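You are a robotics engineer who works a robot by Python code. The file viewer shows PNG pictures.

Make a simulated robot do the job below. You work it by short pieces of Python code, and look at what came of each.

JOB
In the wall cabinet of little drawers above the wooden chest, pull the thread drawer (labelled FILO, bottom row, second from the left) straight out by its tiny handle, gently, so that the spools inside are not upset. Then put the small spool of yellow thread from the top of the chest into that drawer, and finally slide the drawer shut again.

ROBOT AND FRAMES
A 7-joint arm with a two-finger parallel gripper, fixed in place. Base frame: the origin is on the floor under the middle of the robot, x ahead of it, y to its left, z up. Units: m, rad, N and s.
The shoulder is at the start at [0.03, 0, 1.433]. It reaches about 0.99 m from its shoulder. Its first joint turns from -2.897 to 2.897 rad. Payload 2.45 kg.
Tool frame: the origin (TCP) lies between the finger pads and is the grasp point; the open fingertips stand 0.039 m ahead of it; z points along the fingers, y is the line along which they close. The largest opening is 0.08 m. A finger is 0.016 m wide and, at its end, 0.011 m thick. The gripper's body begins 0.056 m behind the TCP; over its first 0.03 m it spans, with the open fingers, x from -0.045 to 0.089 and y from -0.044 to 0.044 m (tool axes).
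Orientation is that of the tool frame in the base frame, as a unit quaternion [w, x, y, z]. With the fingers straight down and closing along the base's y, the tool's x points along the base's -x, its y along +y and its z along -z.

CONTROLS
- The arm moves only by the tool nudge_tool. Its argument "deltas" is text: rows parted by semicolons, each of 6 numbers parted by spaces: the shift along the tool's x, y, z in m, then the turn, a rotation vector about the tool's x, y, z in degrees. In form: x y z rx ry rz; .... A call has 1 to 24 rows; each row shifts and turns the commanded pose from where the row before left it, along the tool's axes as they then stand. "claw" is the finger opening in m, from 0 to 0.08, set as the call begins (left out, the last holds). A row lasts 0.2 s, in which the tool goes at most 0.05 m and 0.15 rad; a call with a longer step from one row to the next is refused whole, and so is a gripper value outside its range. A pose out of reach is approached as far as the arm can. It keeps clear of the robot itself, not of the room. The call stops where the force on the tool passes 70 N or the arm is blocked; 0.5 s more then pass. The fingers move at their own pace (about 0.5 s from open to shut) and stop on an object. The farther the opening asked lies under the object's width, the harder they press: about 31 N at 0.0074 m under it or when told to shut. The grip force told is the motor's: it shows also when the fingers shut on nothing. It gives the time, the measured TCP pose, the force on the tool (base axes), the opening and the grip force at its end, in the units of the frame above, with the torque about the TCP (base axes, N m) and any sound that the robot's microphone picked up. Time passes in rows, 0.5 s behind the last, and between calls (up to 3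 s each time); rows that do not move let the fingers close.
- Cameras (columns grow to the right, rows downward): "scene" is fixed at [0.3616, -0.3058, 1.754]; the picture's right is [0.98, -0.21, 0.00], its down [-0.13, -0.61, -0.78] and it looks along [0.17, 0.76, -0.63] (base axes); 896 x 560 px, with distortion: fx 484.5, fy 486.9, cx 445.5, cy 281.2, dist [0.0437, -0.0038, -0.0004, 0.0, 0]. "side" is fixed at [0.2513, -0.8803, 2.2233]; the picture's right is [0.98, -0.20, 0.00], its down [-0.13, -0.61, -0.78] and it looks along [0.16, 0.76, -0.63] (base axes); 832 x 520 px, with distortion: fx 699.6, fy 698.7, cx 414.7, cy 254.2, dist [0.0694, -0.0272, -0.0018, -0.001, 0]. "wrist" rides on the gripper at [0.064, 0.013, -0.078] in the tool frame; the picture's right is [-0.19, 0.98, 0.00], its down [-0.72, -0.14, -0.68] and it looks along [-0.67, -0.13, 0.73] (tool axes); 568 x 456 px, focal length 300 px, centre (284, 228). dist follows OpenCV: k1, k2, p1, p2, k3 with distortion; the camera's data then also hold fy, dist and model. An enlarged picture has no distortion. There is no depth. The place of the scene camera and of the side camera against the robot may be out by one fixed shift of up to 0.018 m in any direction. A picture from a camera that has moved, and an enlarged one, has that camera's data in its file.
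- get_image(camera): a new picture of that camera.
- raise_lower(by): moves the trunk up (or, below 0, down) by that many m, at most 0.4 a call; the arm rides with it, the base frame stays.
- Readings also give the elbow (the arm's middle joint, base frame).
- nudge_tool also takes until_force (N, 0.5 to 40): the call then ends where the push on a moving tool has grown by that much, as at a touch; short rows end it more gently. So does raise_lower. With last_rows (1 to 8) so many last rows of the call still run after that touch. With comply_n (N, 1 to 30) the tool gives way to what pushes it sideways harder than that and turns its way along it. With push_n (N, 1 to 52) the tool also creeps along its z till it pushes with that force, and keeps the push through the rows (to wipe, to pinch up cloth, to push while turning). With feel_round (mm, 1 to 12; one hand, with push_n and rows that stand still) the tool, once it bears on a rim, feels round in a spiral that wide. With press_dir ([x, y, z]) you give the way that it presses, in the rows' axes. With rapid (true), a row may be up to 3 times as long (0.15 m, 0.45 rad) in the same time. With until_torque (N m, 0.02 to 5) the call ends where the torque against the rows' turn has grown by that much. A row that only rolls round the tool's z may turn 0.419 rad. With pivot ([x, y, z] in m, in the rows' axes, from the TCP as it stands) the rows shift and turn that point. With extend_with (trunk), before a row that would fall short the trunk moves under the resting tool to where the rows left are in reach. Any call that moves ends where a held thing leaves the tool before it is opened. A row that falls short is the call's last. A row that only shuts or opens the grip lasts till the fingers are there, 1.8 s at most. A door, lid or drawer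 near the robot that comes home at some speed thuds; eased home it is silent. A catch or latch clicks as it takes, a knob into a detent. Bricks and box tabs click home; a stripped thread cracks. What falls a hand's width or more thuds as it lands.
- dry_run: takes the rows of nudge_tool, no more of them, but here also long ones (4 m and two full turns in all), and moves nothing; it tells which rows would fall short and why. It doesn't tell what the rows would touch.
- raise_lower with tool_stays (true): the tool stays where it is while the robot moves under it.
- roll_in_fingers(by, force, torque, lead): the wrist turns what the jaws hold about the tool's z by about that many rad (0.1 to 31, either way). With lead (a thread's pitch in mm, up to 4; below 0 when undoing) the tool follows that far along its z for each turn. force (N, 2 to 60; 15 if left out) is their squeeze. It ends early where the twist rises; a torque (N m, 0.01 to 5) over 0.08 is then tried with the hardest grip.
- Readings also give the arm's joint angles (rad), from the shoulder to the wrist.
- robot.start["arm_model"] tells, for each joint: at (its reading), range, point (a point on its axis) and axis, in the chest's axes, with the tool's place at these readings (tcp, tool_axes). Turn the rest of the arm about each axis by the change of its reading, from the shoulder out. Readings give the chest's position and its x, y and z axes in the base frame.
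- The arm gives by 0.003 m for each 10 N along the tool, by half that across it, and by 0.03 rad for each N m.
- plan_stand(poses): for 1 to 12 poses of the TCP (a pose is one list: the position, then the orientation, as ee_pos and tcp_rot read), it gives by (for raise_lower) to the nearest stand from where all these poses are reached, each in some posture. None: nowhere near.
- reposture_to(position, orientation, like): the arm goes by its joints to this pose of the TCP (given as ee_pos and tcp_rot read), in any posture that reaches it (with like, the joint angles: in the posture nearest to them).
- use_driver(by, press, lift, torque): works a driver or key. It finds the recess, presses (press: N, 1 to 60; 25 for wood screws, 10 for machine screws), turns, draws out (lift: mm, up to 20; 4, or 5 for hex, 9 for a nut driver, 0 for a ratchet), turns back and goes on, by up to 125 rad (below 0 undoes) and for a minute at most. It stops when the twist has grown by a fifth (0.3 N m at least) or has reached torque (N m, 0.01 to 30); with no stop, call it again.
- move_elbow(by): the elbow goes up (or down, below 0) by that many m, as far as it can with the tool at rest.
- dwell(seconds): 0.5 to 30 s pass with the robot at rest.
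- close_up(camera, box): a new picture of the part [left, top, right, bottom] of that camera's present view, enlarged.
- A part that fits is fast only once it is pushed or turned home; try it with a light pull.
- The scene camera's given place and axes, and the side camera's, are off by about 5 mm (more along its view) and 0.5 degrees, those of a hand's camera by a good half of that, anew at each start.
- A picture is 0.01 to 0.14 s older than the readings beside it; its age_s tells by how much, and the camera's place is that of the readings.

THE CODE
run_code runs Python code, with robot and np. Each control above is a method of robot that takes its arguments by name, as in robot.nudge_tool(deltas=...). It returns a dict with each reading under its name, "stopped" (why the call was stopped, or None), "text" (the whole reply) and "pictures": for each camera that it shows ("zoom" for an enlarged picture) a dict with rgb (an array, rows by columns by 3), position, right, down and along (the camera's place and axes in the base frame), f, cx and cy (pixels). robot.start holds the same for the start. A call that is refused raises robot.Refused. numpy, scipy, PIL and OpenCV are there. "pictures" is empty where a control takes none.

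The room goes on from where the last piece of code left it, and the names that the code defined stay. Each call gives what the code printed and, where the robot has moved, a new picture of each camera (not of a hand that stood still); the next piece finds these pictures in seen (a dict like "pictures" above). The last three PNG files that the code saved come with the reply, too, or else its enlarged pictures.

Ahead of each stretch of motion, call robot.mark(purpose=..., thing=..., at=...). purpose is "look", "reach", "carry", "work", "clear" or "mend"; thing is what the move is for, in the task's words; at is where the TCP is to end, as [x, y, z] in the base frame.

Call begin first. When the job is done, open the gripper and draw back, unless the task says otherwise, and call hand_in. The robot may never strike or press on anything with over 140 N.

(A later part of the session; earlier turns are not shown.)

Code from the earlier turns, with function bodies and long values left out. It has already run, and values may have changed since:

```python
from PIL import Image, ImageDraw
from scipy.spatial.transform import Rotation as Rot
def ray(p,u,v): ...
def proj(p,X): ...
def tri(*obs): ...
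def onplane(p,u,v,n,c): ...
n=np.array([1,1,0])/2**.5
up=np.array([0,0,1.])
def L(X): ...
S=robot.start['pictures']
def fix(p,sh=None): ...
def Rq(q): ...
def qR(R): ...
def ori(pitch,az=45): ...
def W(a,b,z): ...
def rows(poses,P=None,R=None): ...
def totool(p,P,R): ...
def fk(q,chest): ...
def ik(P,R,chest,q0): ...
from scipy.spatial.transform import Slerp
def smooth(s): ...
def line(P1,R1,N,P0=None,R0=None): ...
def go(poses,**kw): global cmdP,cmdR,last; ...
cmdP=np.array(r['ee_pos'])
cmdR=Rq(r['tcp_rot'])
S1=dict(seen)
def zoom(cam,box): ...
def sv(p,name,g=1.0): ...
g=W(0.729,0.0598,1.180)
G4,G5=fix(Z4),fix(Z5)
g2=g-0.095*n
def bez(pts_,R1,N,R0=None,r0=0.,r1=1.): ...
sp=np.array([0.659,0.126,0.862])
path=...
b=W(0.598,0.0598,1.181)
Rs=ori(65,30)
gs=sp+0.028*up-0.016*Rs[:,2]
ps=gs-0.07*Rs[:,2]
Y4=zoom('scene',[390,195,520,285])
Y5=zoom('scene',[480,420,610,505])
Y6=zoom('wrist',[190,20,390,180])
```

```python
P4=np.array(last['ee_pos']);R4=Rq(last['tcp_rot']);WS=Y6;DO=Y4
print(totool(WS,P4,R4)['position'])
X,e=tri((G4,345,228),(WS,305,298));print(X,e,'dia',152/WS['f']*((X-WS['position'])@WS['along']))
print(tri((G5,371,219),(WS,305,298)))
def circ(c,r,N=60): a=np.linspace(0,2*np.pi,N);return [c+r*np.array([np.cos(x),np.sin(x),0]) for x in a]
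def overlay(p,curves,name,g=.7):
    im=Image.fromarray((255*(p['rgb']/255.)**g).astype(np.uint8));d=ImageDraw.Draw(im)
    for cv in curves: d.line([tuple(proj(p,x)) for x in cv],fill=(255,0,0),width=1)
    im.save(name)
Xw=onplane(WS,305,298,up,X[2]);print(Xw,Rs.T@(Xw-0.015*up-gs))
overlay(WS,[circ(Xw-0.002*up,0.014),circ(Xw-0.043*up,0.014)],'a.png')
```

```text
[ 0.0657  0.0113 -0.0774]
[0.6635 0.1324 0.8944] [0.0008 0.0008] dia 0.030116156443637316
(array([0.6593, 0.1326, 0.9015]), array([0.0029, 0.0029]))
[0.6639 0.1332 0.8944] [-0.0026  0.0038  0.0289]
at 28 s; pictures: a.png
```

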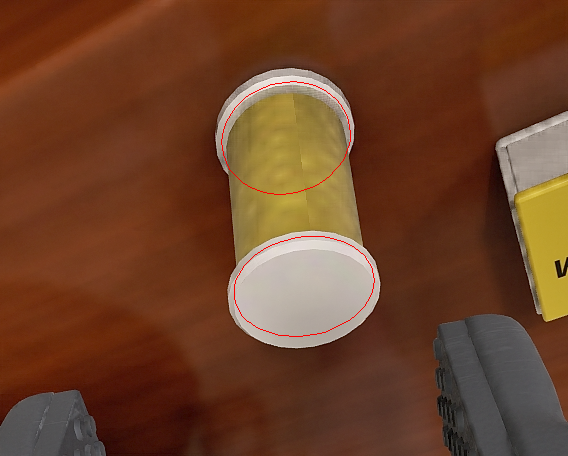

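```python
top=onplane(WS,305,298,up,0.900);print(top)
gs=top-0.015*up-Rs@np.array([0.003,-0.001,0.016])
robot.mark(purpose='reach',thing='small spool of yellow thread',at=gs.tolist())
go(line(gs,Rs,8))
WS2=zoom('wrist',[180,70,400,250]);sv(WS2,'a.png',.7)
P5=np.array(last['ee_pos']);R5=Rq(last['tcp_rot']);print(totool(WS2,P5,R5)['position'])
overlay(WS2,[circ(top-0.002*up,0.01425),circ(top-0.042*up,0.01425)],'b.png')
sv(zoom('side',[440,360,550,430]),'c.png',.7)
```

```text
[0.6581 0.1303 0.9   ]
t: 29.8
ee_pos: [0.6529, 0.1289, 0.8989]
tcp_rot: [0.21, -0.253, 0.943, 0.055]
ft_force: [0.7, 0.2, 0.8]
torque: [0.03, 0.0, -0.02]
gripper_width: 0.0465
grip_force: 0.1
joint angles: [-0.061, 0.979, 0.127, 1.724, -2.096, -0.073, 1.698]
elbow: [0.3887, 0.0277, 1.4058]
joints allow a turn about the tool's z of: [1.571, -5.411]
trunk travel left (down, up): [-0.241, 0.299]
chest position: [-0.0, 0.0004, 1.2103]
chest axes: [[1.0, 0.0, -0.0003], [0.0, 1.0, -0.0001], [0.0003, 0.0001, 1.0]]
L meas [0.5528 0.3705 0.8989] cmd [0.5539 0.3712 0.9008] rot err deg [ 0.1294 -0.0702 -0.0654]
[ 0.0623  0.0129 -0.0789]
at 30 s; pictures: scene, wrist, side, a.png, b.png, c.png
```

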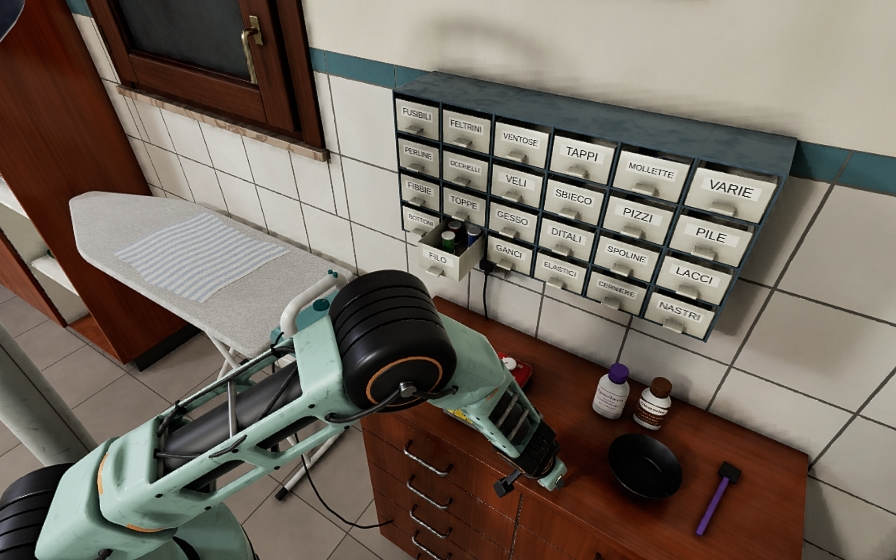

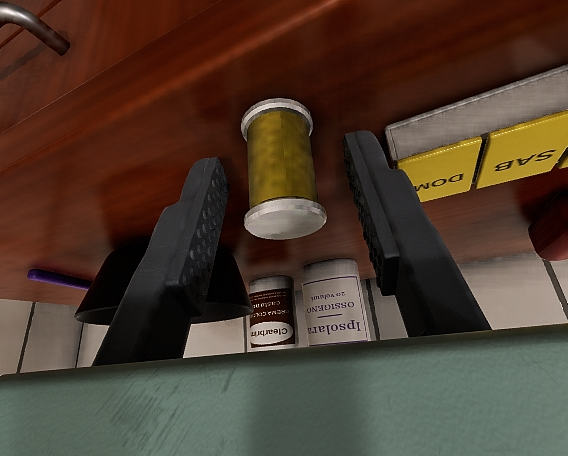

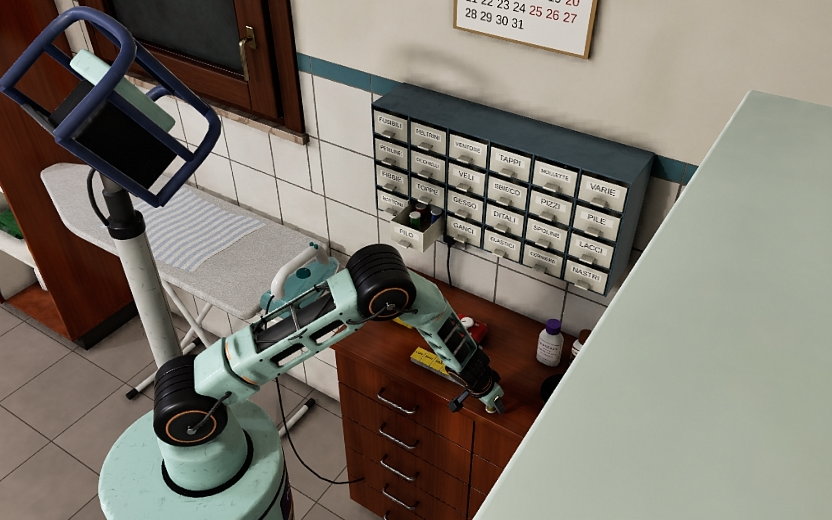

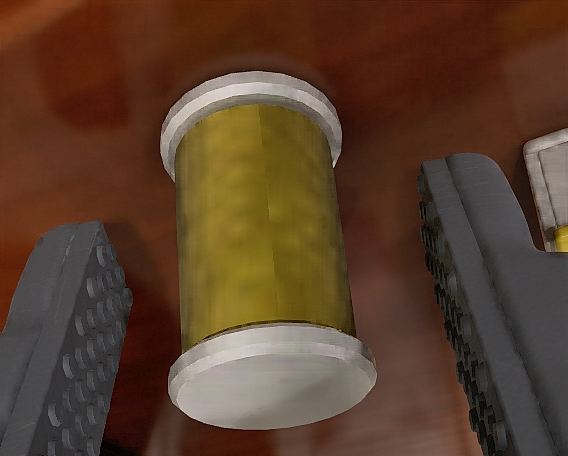

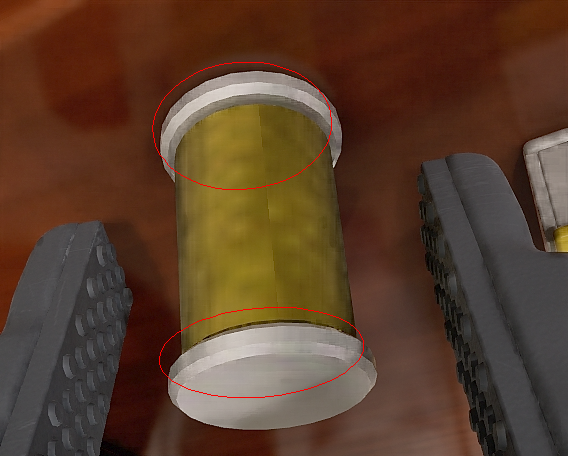

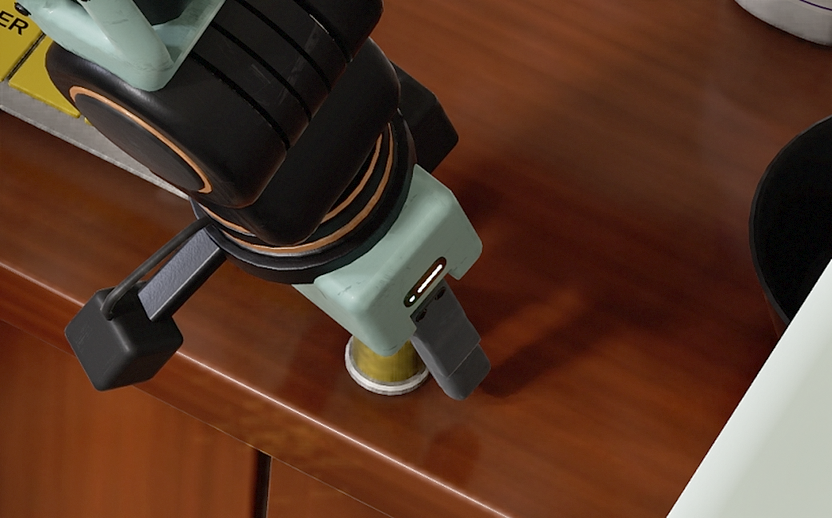

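```python
CN=np.array([0.0644,0.0125,-0.0773])
def tcam(p,R):
    q=totool(p,np.zeros(3),R);q['position']=CN;return q
T=tcam(WS2,R5)
X,e=tri((WS,305,298),(WS2,273,392));print(X,e,209/WS2['f']*((X-WS2['position'])@WS2['along']))
for D in (0.028,0.029,0.03):
    o,d=ray(T,273,392);X=o+d*(D*T['f']/209)/(d@T['along']);print(D,'top',X,'15 lower',X-0.015*R5.T@up)
print(onplane(T,102,221,[1,0,0],0.0102),onplane(T,422,162,[1,0,0],0.0102))
print(onplane(T,131,291,[0,1,0],-0.0245))
```

```text
[0.652  0.1282 0.9059] [0.0008 0.0008] 0.026785072565158
0.028 top [-0.003  -0.0003 -0.002 ] 15 lower [ 0.0034 -0.0003  0.0116]
0.029 top [-0.0054 -0.0008  0.0007] 15 lower [ 0.001  -0.0007  0.0143]
0.03 top [-0.0078 -0.0012  0.0034] 15 lower [-0.0014 -0.0012  0.017 ]
[ 0.0102 -0.0248  0.0287] [0.0102 0.0248 0.0289]
[-0.0032 -0.0245  0.0285]
at 30 s; pictures: none, as the robot has not moved
```

```python
gs=cmdP+Rs@np.array([-0.004,-0.0003,0.0])
robot.mark(purpose='reach',thing='small spool of yellow thread',at=gs.tolist())
go(line(gs,Rs,2),claw=0.039)
go([(gs,Rs)]*3,claw=0.022)
WS3=zoom('wrist',[180,70,400,270]);sv(WS3,'a.png',.7)
P6=np.array(last['ee_pos']);R6=Rq(last['tcp_rot'])
```

```text
t: 30.8
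ee_pos: [0.6561, 0.1309, 0.9028]
tcp_rot: [0.21, -0.253, 0.943, 0.055]
ft_force: [-0.5, 0.0, 0.5]
torque: [0.03, -0.03, 0.0]
gripper_width: 0.0383
grip_force: 0.0
joint angles: [-0.084, 0.977, 0.101, 1.714, -2.093, -0.093, 1.71]
elbow: [0.3881, 0.0328, 1.4071]
joints allow a turn about the tool's z of: [1.571, -5.411]
trunk travel left (down, up): [-0.241, 0.299]
chest position: [-0.0, 0.0004, 1.2103]
chest axes: [[1.0, 0.0, -0.0004], [0.0, 1.0, 0.0], [0.0004, 0.0, 1.0]]
L meas [0.5565 0.3714 0.9028] cmd [0.5573 0.3724 0.9025] rot err deg [ 0.1294 -0.0702 -0.0654]
t: 32.0
ee_pos: [0.6559, 0.1312, 0.903]
tcp_rot: [0.21, -0.253, 0.943, 0.055]
ft_force: [0.5, -0.9, 0.4]
mean force: [-0.04, 0.27, 0.17]
torque: [0.0, 0.0, -0.02]
gripper_width: 0.0276
grip_force: 15.3
joint angles: [-0.086, 0.976, 0.099, 1.714, -2.093, -0.093, 1.712]
elbow: [0.3865, 0.0311, 1.4082]
joints allow a turn about the tool's z of: [1.571, -5.411]
trunk travel left (down, up): [-0.241, 0.299]
chest position: [-0.0, 0.0004, 1.2103]
chest axes: [[1.0, 0.0, -0.0003], [0.0, 1.0, 0.0], [0.0003, 0.0, 1.0]]
L meas [0.5566 0.371  0.903 ] cmd [0.5573 0.3724 0.9025] rot err deg [ 0.1294 -0.0702 -0.0654]
at 32 s; pictures: scene, wrist, side, a.png
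```

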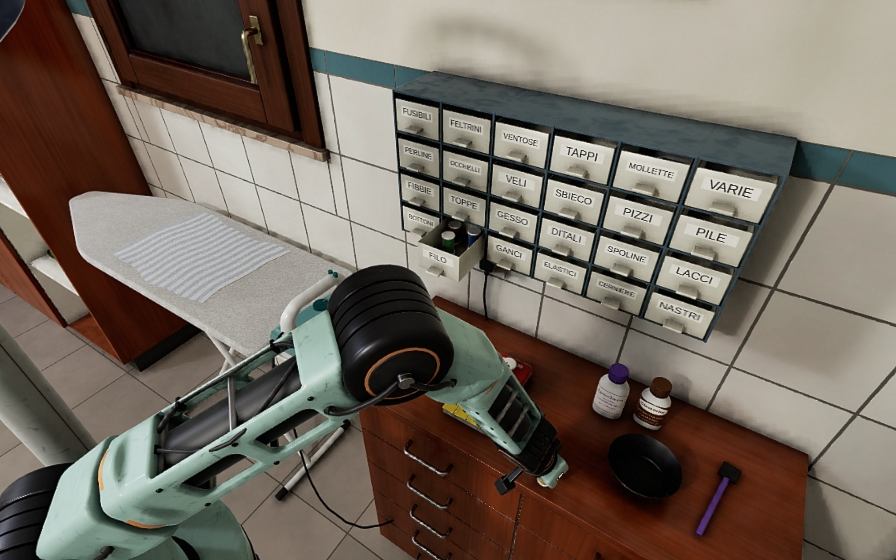

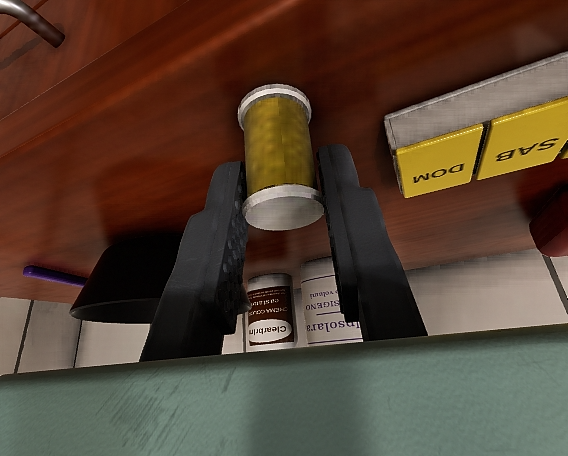

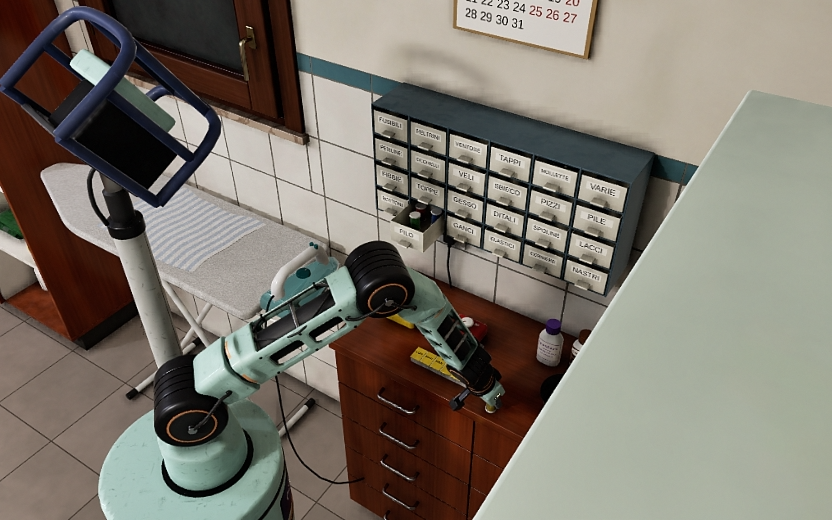

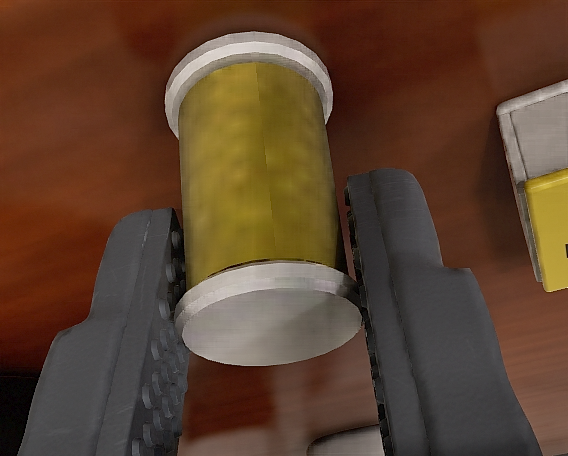

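```python
Rp=ori(65);hv=W(0.695,0.062,1.278)
path=bez([cmdP,cmdP+0.22*up,W(0.53,0.2,1.31),W(0.62,0.07,1.33),hv],Rp,24,r0=0.1,r1=0.9)
print(np.array([L(p) for p,_ in path]))
d=robot.dry_run(deltas=rows(path))['text'];print(d)
if d.startswith('every'):
    robot.mark(purpose='carry',thing='small spool of yellow thread',at=hv.tolist())
    go(path)
    P7=np.array(last['ee_pos']);R7=Rq(last['tcp_rot'])
    Y4=zoom('scene',[385,180,525,285]);Y5=zoom('side',[355,165,485,255]);Y6=zoom('wrist',[150,0,430,250])
    sv(Y4,'a.png',.7);sv(Y5,'b.png',.7);sv(Y6,'c.png',.7)
```

```text
[[0.5573 0.3724 0.9056]
 [0.5573 0.3722 0.9145]
 [0.5572 0.3715 0.9287]
 [0.5569 0.3697 0.9476]
 [0.5566 0.3664 0.9706]
 [0.556  0.3609 0.9969]
 [0.5555 0.3528 1.0259]
 [0.555  0.3418 1.0568]
 [0.5549 0.3277 1.0887]
 [0.5554 0.3106 1.1209]
 [0.5568 0.2906 1.1527]
 [0.5595 0.268  1.1831]
 [0.5639 0.2431 1.2116]
 [0.5703 0.2165 1.2373]
 [0.579  0.189  1.2596]
 [0.5904 0.1613 1.2775]
 [0.6046 0.1348 1.2904]
 [0.6211 0.1108 1.2978]
 [0.6392 0.091  1.2996]
 [0.6572 0.0767 1.2965]
 [0.673  0.068  1.2907]
 [0.685  0.0638 1.2844]
 [0.6925 0.0623 1.2797]
 [0.695  0.062  1.278 ]]
every row is in reach
t: 38.7
ee_pos: [0.5343, 0.4476, 1.2791]
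tcp_rot: [0.201, -0.372, 0.903, 0.081]
ft_force: [0.0, -0.5, -0.4]
torque: [0.0, 0.01, 0.01]
gripper_width: 0.0275
grip_force: 15.0
joint angles: [-1.368, 0.703, -1.066, 1.44, -2.281, -0.984, 2.539]
elbow: [0.1202, 0.2646, 1.5087]
joints allow a turn about the tool's z of: [0.349, -5.76]
trunk travel left (down, up): [-0.241, 0.299]
chest position: [-0.0001, 0.0003, 1.2136]
chest axes: [[1.0, 0.0, -0.0003], [0.0, 1.0, -0.0002], [0.0003, 0.0002, 1.0]]
L meas [0.6943 0.0613 1.2791] cmd [0.695 0.062 1.278] rot err deg [ 0.2798 -0.0207  0.1585]
at 39 s; pictures: scene, wrist, side, a.png, b.png, c.png
```

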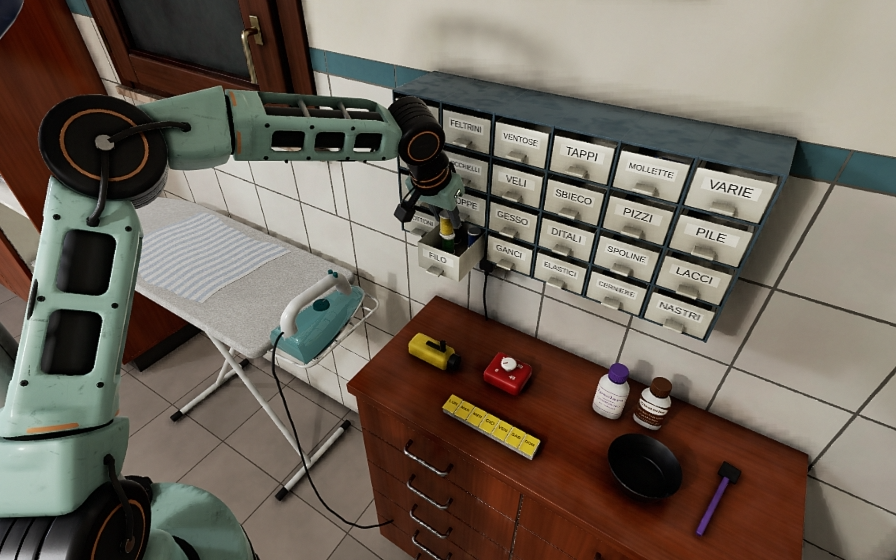

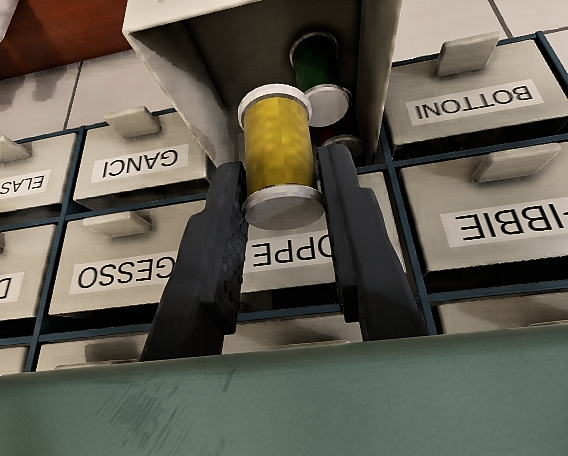

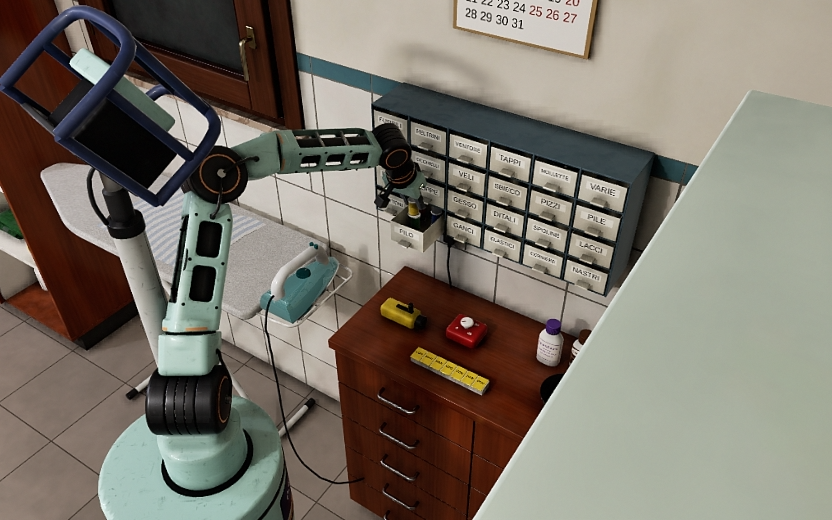

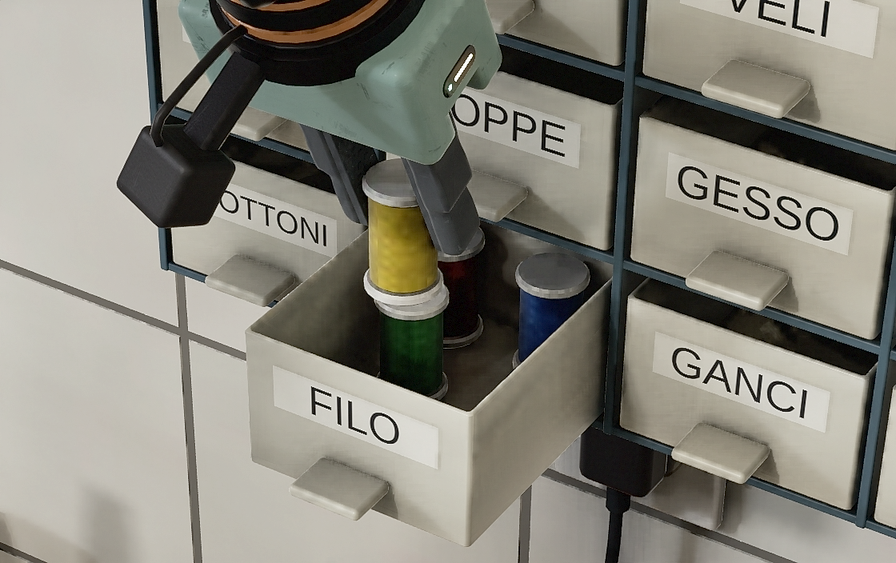

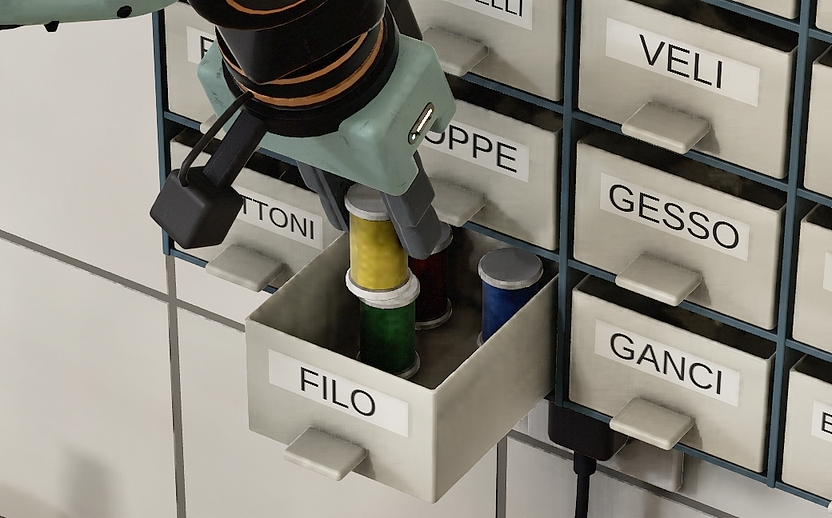

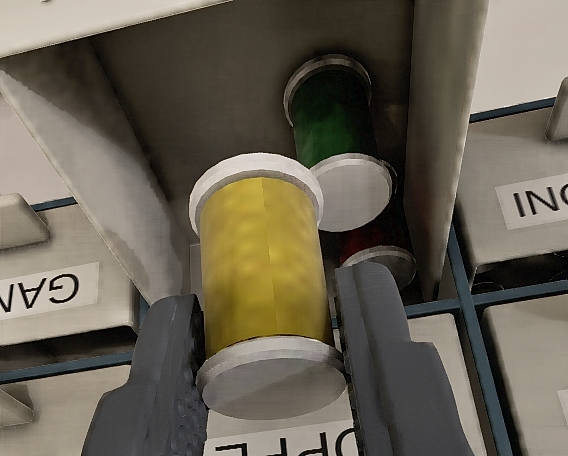

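```python
F4=fix(Y4)
print('rim TR',L(tri((F4,470,414),(seen['wrist'],124,33))[0]),L(onplane(seen['wrist'],124,33,up,1.214)),L(onplane(seen['wrist'],265,0,up,1.214)))
print('green top',L(tri((fix(DO),406,247),(Y6,346,197))[0]),L(onplane(Y6,346,197,up,1.2)))
print('yellow top',L(tri((F4,402,179),(Y6,273,388))[0]))
print('yellow base',L(tri((F4,404,283),(Y6,257,210))[0]))
c0=P7+R7@np.array([0.001,0,-0.002]);print(L(c0))
overlay(Y6,[circ(c0-0.002*up,0.014),circ(c0-0.042*up,0.014),circ(W(0.696,0.062,1.157),0.014)],'a.png')
```

```text
rim TR [0.6669 0.1086 1.212 ] [0.6636 0.1061 1.214 ] [0.6643 0.0561 1.214 ]
green top [0.7393 0.0392 1.1966] [0.7318 0.039  1.2   ]
yellow top [0.7004 0.061  1.2743]
yellow base [0.6997 0.0614 1.2311]
[0.6926 0.0613 1.2805]
at 39 s; pictures: a.png
```

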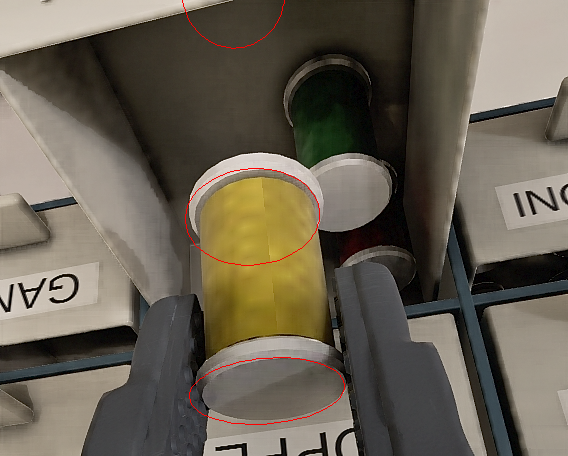

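```python
robot.mark(purpose='carry',thing='small spool of yellow thread',at=W(0.6935,0.062,1.199).tolist())
zs=[1.275,1.265,1.25,1.235,1.222,1.215,1.211,1.2085]+list(1.2085-0.001*np.arange(1,16))
go([(W(0.6935,0.062,z),Rp) for z in zs],until_force=2.5)
Y4=zoom('scene',[385,180,525,285]);Y5=zoom('side',[355,165,485,255]);Y6=zoom('wrist',[150,50,430,300])
sv(Y4,'a.png',.7);sv(Y5,'b.png',.7);sv(Y6,'c.png',.7)
```

```text
t: 43.9
ee_pos: [0.5329, 0.4473, 1.2013]
tcp_rot: [0.201, -0.372, 0.903, 0.081]
ft_force: [-0.9, 0.6, 2.5]
torque: [0.04, -0.01, 0.02]
gripper_width: 0.0275
grip_force: 15.0
joint angles: [-1.351, 0.756, -0.995, 1.552, -2.183, -0.845, 2.438]
elbow: [0.1274, 0.2806, 1.492]
joints allow a turn about the tool's z of: [0.524, -5.76]
trunk travel left (down, up): [-0.242, 0.298]
chest position: [-0.0003, 0.0002, 1.2136]
chest axes: [[1.0, 0.0, -0.0002], [0.0, 1.0, -0.0001], [0.0002, 0.0001, 1.0]]
stopped in row 17: the force on the tool changed by as much as was asked; the commanded pose now lies on the row's line, as far along as the tool got
L meas [0.6931 0.0605 1.2013] cmd [0.6931 0.0605 1.2013] rot err deg [0. 0. 0.]
at 44 s; pictures: scene, wrist, side, a.png, b.png, c.png
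```

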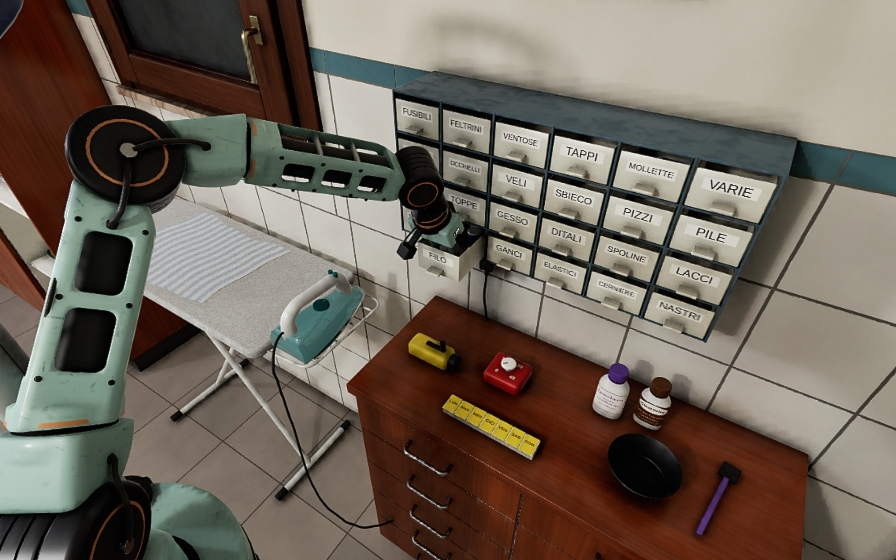

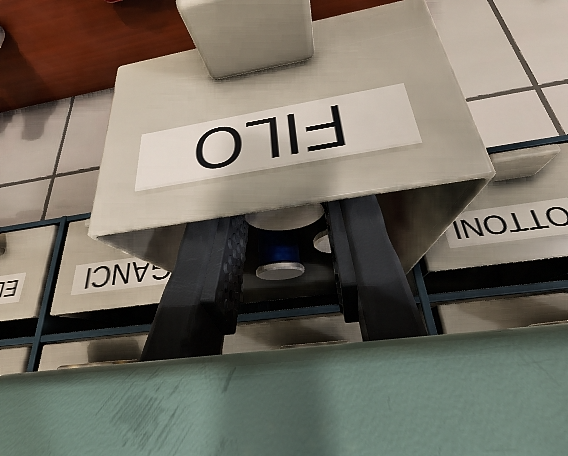

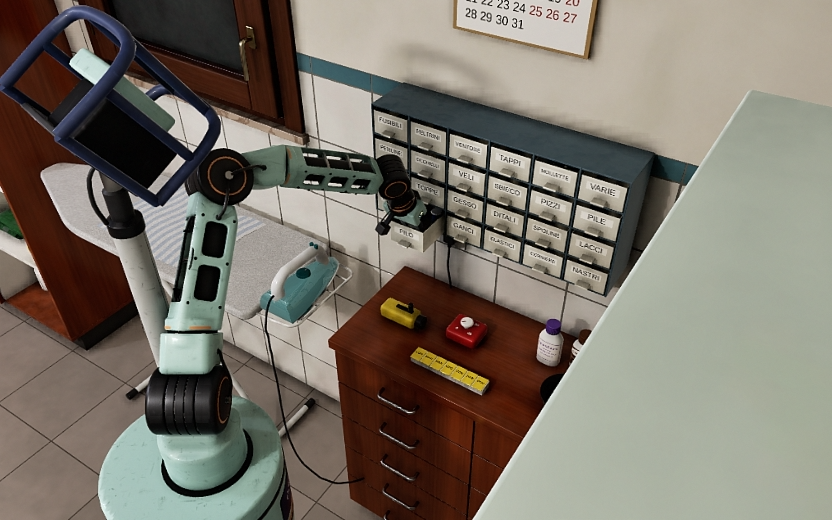

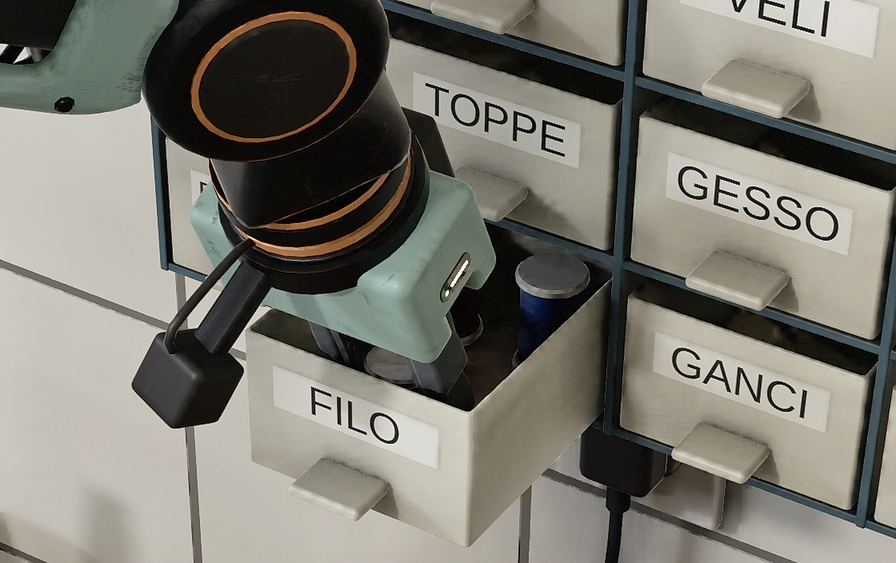

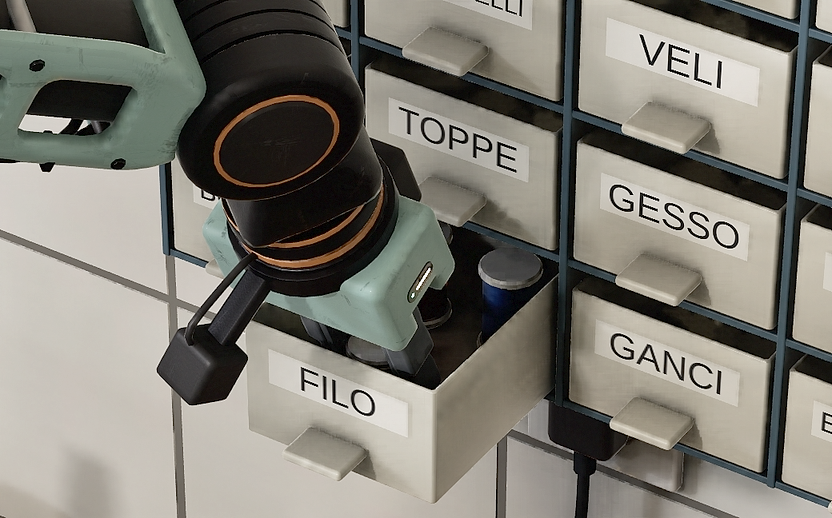

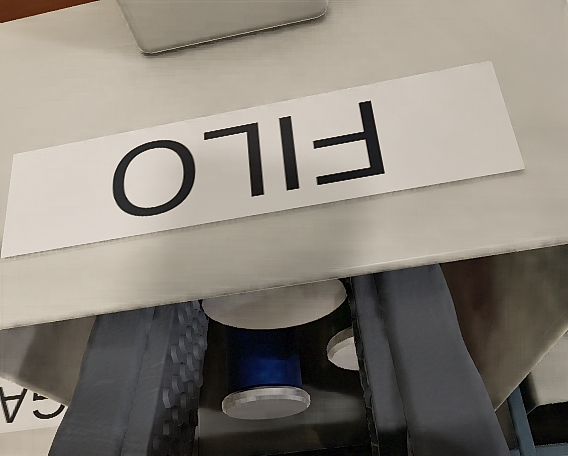

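```python
cmdP=W(0.6935,0.062,1.2013);cmdR=Rp
o=W(0.682,0.062,1.262)
robot.mark(purpose='clear',thing='small spool of yellow thread',at=o.tolist())
go([(cmdP,Rp)]*5+line(o,Rp,7),claw=0.039)
Y4=zoom('scene',[385,180,525,285]);Y6=zoom('wrist',[130,0,450,260])
sv(Y4,'a.png',.7);sv(Y6,'c.png',.7)
g3=W(0.6355,0.0598,1.180)
path=bez([cmdP,W(0.6,0.062,1.28),W(0.565,0.06,1.22),W(0.575,0.0598,1.178),g3],ori(30),18,r0=0.0,r1=0.8)
for p,R in path: print(L(p),L(p+R@np.array([-0.008,0,0.03])),L(p+R@np.array([0.008,0,0.03])))
print(robot.dry_run(deltas=rows(path+[(g,ori(30))]))['text'])
```

```text
t: 47.3
ee_pos: [0.5264, 0.4402, 1.2622]
tcp_rot: [0.199, -0.372, 0.903, 0.081]
ft_force: [-0.4, 0.5, -0.5]
torque: [0.01, -0.01, 0.02]
gripper_width: 0.0392
grip_force: 0.0
joint angles: [-1.395, 0.695, -1.075, 1.506, -2.262, -0.946, 2.505]
elbow: [0.1112, 0.2626, 1.5115]
joints allow a turn about the tool's z of: [0.175, -5.76]
trunk travel left (down, up): [-0.242, 0.298]
chest position: [-0.0002, 0.0003, 1.2136]
chest axes: [[1.0, 0.0, -0.0003], [0.0, 1.0, -0.0002], [0.0003, 0.0002, 1.0]]
L meas [0.6835 0.061  1.2622] cmd [0.682 0.062 1.262] rot err deg [0.1943 0.186  0.1776]
[0.6803 0.062  1.2624] [0.7004 0.062  1.2387] [0.686  0.062  1.2318]
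[0.6756 0.062  1.2632] [0.6962 0.062  1.24  ] [0.6818 0.062  1.2328]
[0.6681 0.062  1.2643] [0.6894 0.062  1.2416] [0.6753 0.062  1.2341]
[0.6583 0.0619 1.2649] [0.6804 0.0619 1.2432] [0.6666 0.0619 1.235 ]
[0.6464 0.0619 1.2645] [0.6696 0.0619 1.2438] [0.6562 0.0619 1.2351]
[0.6332 0.0617 1.2623] [0.6575 0.0617 1.2428] [0.6446 0.0617 1.2334]
[0.6195 0.0615 1.2574] [0.6448 0.0615 1.2395] [0.6325 0.0615 1.2292]
[0.6064 0.0612 1.2495] [0.6328 0.0612 1.2331] [0.6211 0.0612 1.2222]
[0.5953 0.0609 1.2383] [0.6227 0.0609 1.2237] [0.6118 0.0609 1.212 ]
[0.5879 0.0606 1.2245] [0.6162 0.0606 1.2116] [0.606  0.0606 1.1993]
[0.5861 0.0602 1.2094] [0.615  0.0602 1.1982] [0.6056 0.0602 1.1853]
[0.591  0.06   1.1958] [0.6206 0.06   1.1864] [0.612  0.06   1.1729]
[0.6008 0.0599 1.1869] [0.6308 0.0599 1.1788] [0.6228 0.0599 1.165 ]
[0.6118 0.0598 1.1824] [0.6417 0.0598 1.1743] [0.6337 0.0598 1.1604]
[0.6215 0.0598 1.1805] [0.6514 0.0598 1.1724] [0.6434 0.0598 1.1586]
[0.629  0.0598 1.18  ] [0.659  0.0598 1.1719] [0.651  0.0598 1.1581]
[0.6338 0.0598 1.18  ] [0.6638 0.0598 1.1719] [0.6558 0.0598 1.158 ]
[0.6355 0.0598 1.18  ] [0.6655 0.0598 1.1719] [0.6575 0.0598 1.1581]
would fall short: row 6, 7, 8, 9, 10, 11, 12, 13, 14, 15, 16, 17, 18 (row 6: the arm would meet the robot's body; short by 0.012 m and 0.052 rad; another posture of the arm reaches the last pose; with extend_with the robot looks for a place from which the rows are in reach)
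at 47 s; pictures: scene, wrist, side, a.png, c.png
```

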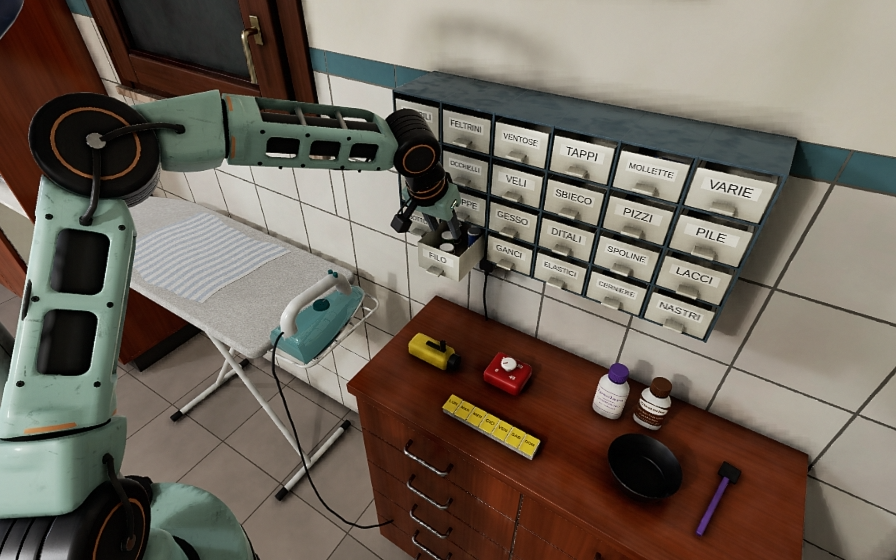

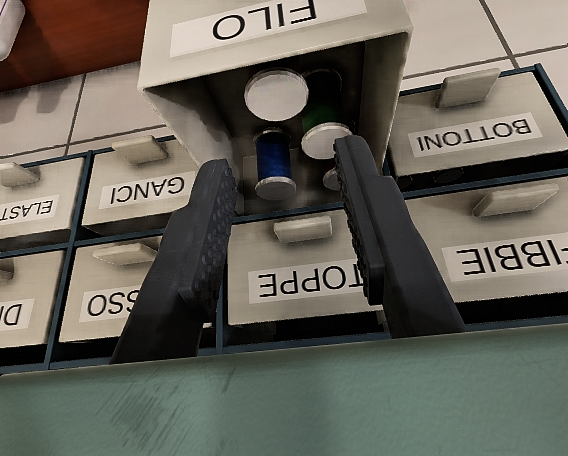

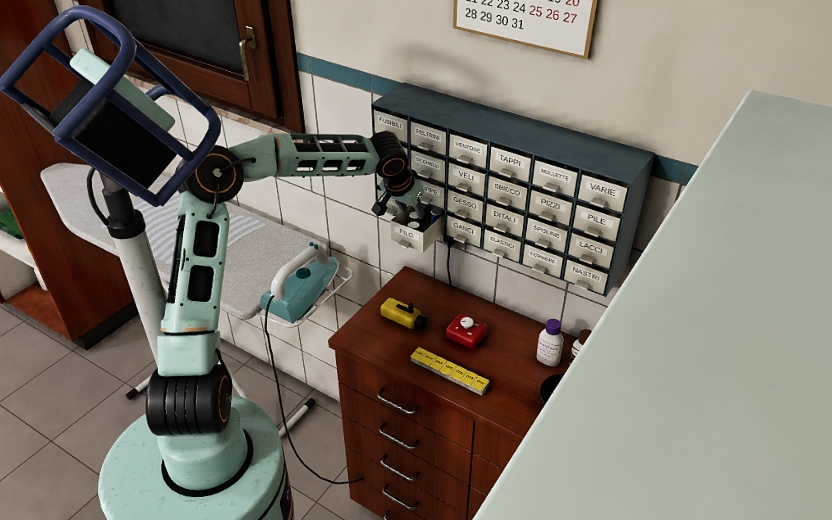

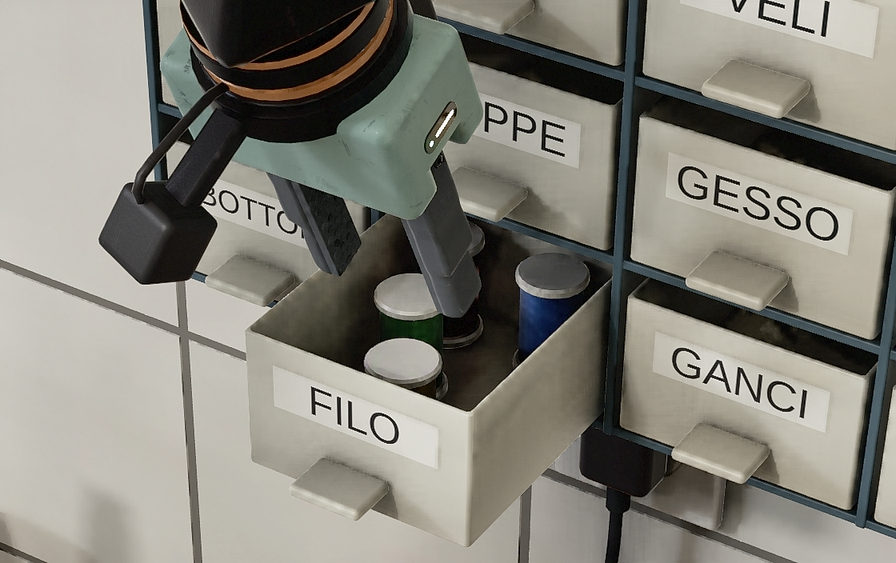

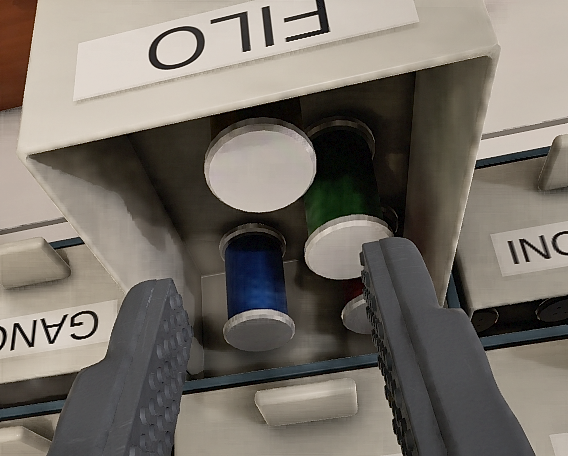

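```python
def test(name,path):
    print(name,'->',robot.dry_run(deltas=rows(path))['text'][:210])
for pit in (30,40):
  for r0,r1 in ((0,0.3),(0,0.5),(0.3,0.85)):
    path=bez([cmdP,W(0.61,0.062,1.27),W(0.59,0.06,1.22),W(0.595,0.0598,1.18),g3],ori(pit),22,r0=r0,r1=r1)
    test((pit,r0,r1),path+[(g,ori(pit))])
for az,tt in ((30,0.062),(60,0.062),(45,0.12),(45,0.0),(30,0.12)):
    m=W(0.62,tt,1.25);Rm=ori(40,az)
    path=line(m,Rm,10)+line(W(0.61,0.06,1.185),ori(30),8,m,Rm)+[(g3,ori(30)),(g,ori(30))]
    test((az,tt),path)
q0=np.array(last['joint angles']);ch=np.array(last['chest position'])
for qs in ([-0.72,0.37,-0.03,2.18,-0.2,-0.47,0.14],[-1.2,0.45,-0.6,2.18,-0.8,-0.5,0.6]):
    q1,e=ik(W(0.6,0.06,1.2),ori(30),ch,np.array(qs));print(q1,e)
    for s_ in np.linspace(0,1,9):
        p,R,ps_=fk(q0+(q1-q0)*s_,ch);print(L(p),L(p+0.03*R[:,2]),L(p+R@np.array([0.08,0.013,-0.07])),ps_[3])
```

```text
(30, 0, 0.3) -> would fall short: row 6, 7, 8, 9, 10, 11, 12, 13, 14, 15, 16, 17, 18, 19, 20, 21, 22 (row 6: the arm would meet the robot's body; short by 0.006 m and 0.087 rad; another posture of the arm reaches the last pose
(30, 0, 0.5) -> would fall short: row 7, 8, 9, 10, 11, 12, 13, 14, 15, 16, 17, 18, 19, 20, 21, 22 (row 7: the arm would meet the robot's body; short by 0.008 m and 0.052 rad; another posture of the arm reaches the last pose; w
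(30, 0.3, 0.85) -> would fall short: row 10, 11, 12, 13, 14, 15, 16, 17, 18, 19, 20, 21, 22 (row 10: the arm would meet the robot's body; short by 0.012 m and 0.087 rad; another posture of the arm reaches the last pose; with exte
(40, 0, 0.3) -> would fall short: row 7, 8, 9, 10, 11, 12, 13, 14, 15, 16, 17, 18, 19, 20 (row 7: the arm would meet the robot's body; short by 0.01 m and 0.087 rad; another posture of the arm reaches the last pose; with exten
(40, 0, 0.5) -> would fall short: row 7, 8, 9, 10, 11, 12, 13, 14, 15, 16, 17, 18, 19, 20, 21, 22 (row 7: the arm would meet the robot's body; short by 0.003 m and 0.017 rad; another posture of the arm reaches the last pose; w
(40, 0.3, 0.85) -> would fall short: row 10, 11, 12, 13, 14, 15, 16, 17, 18, 19, 20, 21, 22 (row 10: the arm would meet the robot's body; short by 0.01 m and 0.052 rad; another posture of the arm reaches the last pose; with exten
(30, 0.062) -> would fall short: row 6, 7, 8, 9, 10, 11, 12, 13, 14, 15, 16, 17, 18, 19 (row 6: the arm would meet the robot's body; short by 0.009 m and 0.07 rad; another posture of the arm reaches the last pose; with extend
(60, 0.062) -> would fall short: row 6, 7, 8, 9, 10, 11, 12, 13, 14, 15, 16, 17, 18, 19 (row 6: the arm would meet the robot's body; short by 0.003 m and 0.035 rad; another posture of the arm reaches the last pose; with exten
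(45, 0.12) -> would fall short: row 7, 8, 9, 10, 11, 12, 13, 14, 15, 16, 17, 18, 19 (row 7: the arm would meet the robot's body; short by 0.011 m and 0.052 rad; another posture of the arm reaches the last pose; with extend_w
(45, 0.0) -> would fall short: row 5, 6, 7, 8, 9, 10, 11, 12, 13, 14, 15, 16, 17, 18, 19 (row 5: the arm would meet the robot's body; short by 0.004 m and 0.017 rad; another posture of the arm reaches the last pose; with ex
(30, 0.12) -> would fall short: row 6, 7, 8, 9, 10, 11, 12, 13, 14, 15, 16, 17, 18, 19 (row 6: the arm would meet the robot's body; short by 0.004 m and 0.017 rad; another posture of the arm reaches the last pose; with exten
[-0.6983  0.3083 -0.0111  2.2331 -0.1985 -0.4528  0.133 ] 3.804136255690447e-06
[0.6827 0.0601 1.2648] [0.6953 0.0603 1.2375] [0.5807 0.0465 1.2945] [0.1116 0.2639 1.5134]
[0.6892 0.0449 1.2444] [0.7047 0.0392 1.2193] [0.5837 0.048  1.2623] [0.1286 0.2456 1.5237]
[0.6939 0.0353 1.2369] [0.7124 0.026  1.2153] [0.5873 0.0463 1.2378] [0.1423 0.2259 1.5337]
[0.6949 0.0332 1.2363] [0.7165 0.0226 1.2184] [0.5896 0.0443 1.2201] [0.1527 0.2054 1.5436]
[0.6906 0.0376 1.237 ] [0.7147 0.0278 1.2221] [0.5879 0.0439 1.2073] [0.1595 0.1843 1.5533]
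[0.6795 0.0458 1.2349] [0.7054 0.038  1.222 ] [0.5794 0.0455 1.1967] [0.1629 0.1631 1.5627]
[0.6607 0.0541 1.2281] [0.6876 0.0491 1.2157] [0.5622 0.0476 1.1866] [0.1629 0.1422 1.5718]
[0.6341 0.0595 1.2162] [0.6609 0.0573 1.203 ] [0.5353 0.0486 1.1762] [0.1594 0.122  1.5804]
[0.6  0.06 1.2 ] [0.626 0.06  1.185] [0.4994 0.047  1.1657] [0.1528 0.1029 1.5884]
[-0.9148  0.3173 -0.2558  2.2331 -0.3096 -0.4708  0.2895] 0.00022894012330392345
[0.6827 0.0601 1.2648] [0.6953 0.0603 1.2375] [0.5807 0.0465 1.2945] [0.1116 0.2639 1.5134]
[0.6874 0.0436 1.2492] [0.7028 0.0384 1.224 ] [0.5819 0.0457 1.2675] [0.1225 0.2476 1.524 ]
[0.6905 0.0327 1.2435] [0.7089 0.0242 1.2214] [0.5839 0.0428 1.2459] [0.1313 0.2305 1.5342]
[0.6904 0.0291 1.2427] [0.7117 0.0192 1.2239] [0.5848 0.0402 1.2291] [0.1378 0.2129 1.5441]
[0.6857 0.032  1.2422] [0.7094 0.0226 1.2264] [0.5822 0.0395 1.2156] [0.1422 0.1948 1.5536]
[0.675  0.0394 1.2389] [0.7004 0.0317 1.2251] [0.5739 0.041  1.2036] [0.1442 0.1766 1.5628]
[0.6573 0.0483 1.2308] [0.6838 0.0431 1.2177] [0.5578 0.0438 1.1914] [0.144  0.1584 1.5715]
[0.6323 0.0559 1.2175] [0.6589 0.0534 1.204 ] [0.5329 0.0463 1.1787] [0.1414 0.1404 1.5797]
[0.6  0.06 1.2 ] [0.626 0.06  1.185] [0.4994 0.047  1.1657] [0.1367 0.1229 1.5874]
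at 47 s; pictures: scene, wrist, side
```

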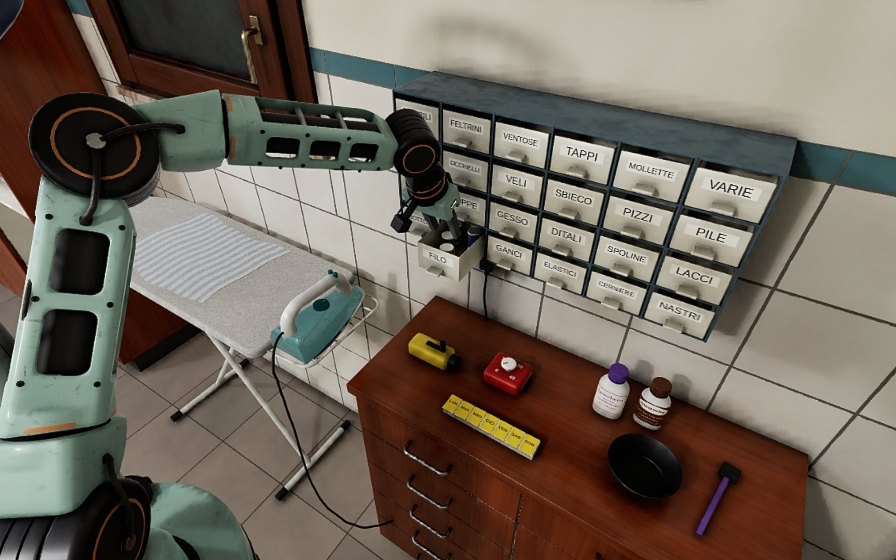

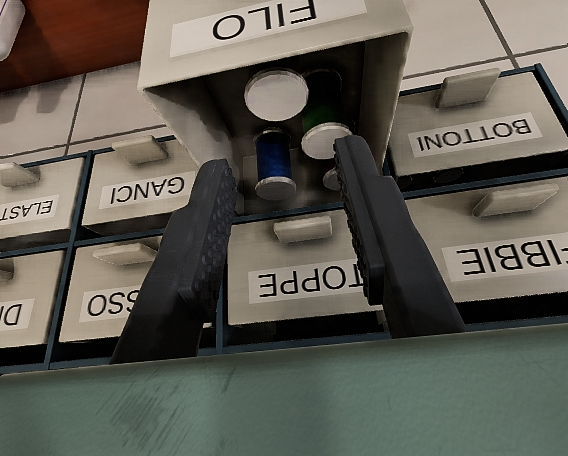

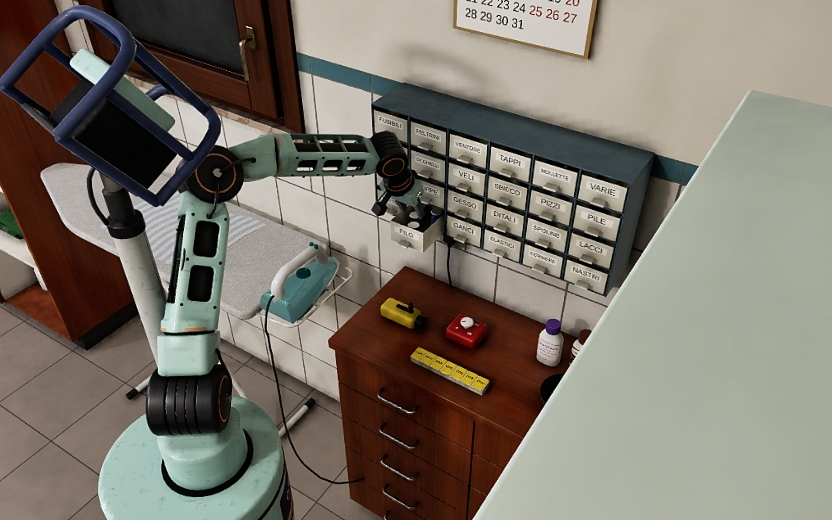

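```python
for pit in (50,55,60,65):
    e_=W(0.616,0.06,1.183)
    path=bez([cmdP,W(0.63,0.062,1.265),W(0.61,0.06,1.23),e_],ori(pit),14,r0=0.3,r1=1)
    test((pit,),path+[(W(0.716,0.06,1.183),ori(pit))])
for tt in (0.062,0.1):
    test(('back',tt),[(W(x,0.062+(tt-0.062)*(0.682-x)/0.1,1.265),Rp) for x in np.arange(0.67,0.56,-0.01)])
```

```text
(50,) -> would fall short: row 8, 9, 10, 11, 12, 13, 14 (row 8: the arm would meet the robot's body; short by 0.008 m and 0.017 rad; another posture of the arm reaches the last pose; with extend_with the robot looks for
(55,) -> every row is in reach
(60,) -> every row is in reach
(65,) -> every row is in reach
('back', 0.062) -> would fall short: row 6, 7, 8, 9, 10, 11 (row 6: the arm would meet the robot's body; short by 0.005 m and 0.0 rad; another posture of the arm reaches the last pose; with extend_with the robot looks for a place
('back', 0.1) -> would fall short: row 7, 8, 9, 10, 11 (row 7: the arm would meet the robot's body; short by 0.004 m and 0.0 rad; another posture of the arm reaches the last pose; with extend_with the robot looks for a place fr
at 47 s; pictures: scene, wrist, side
```

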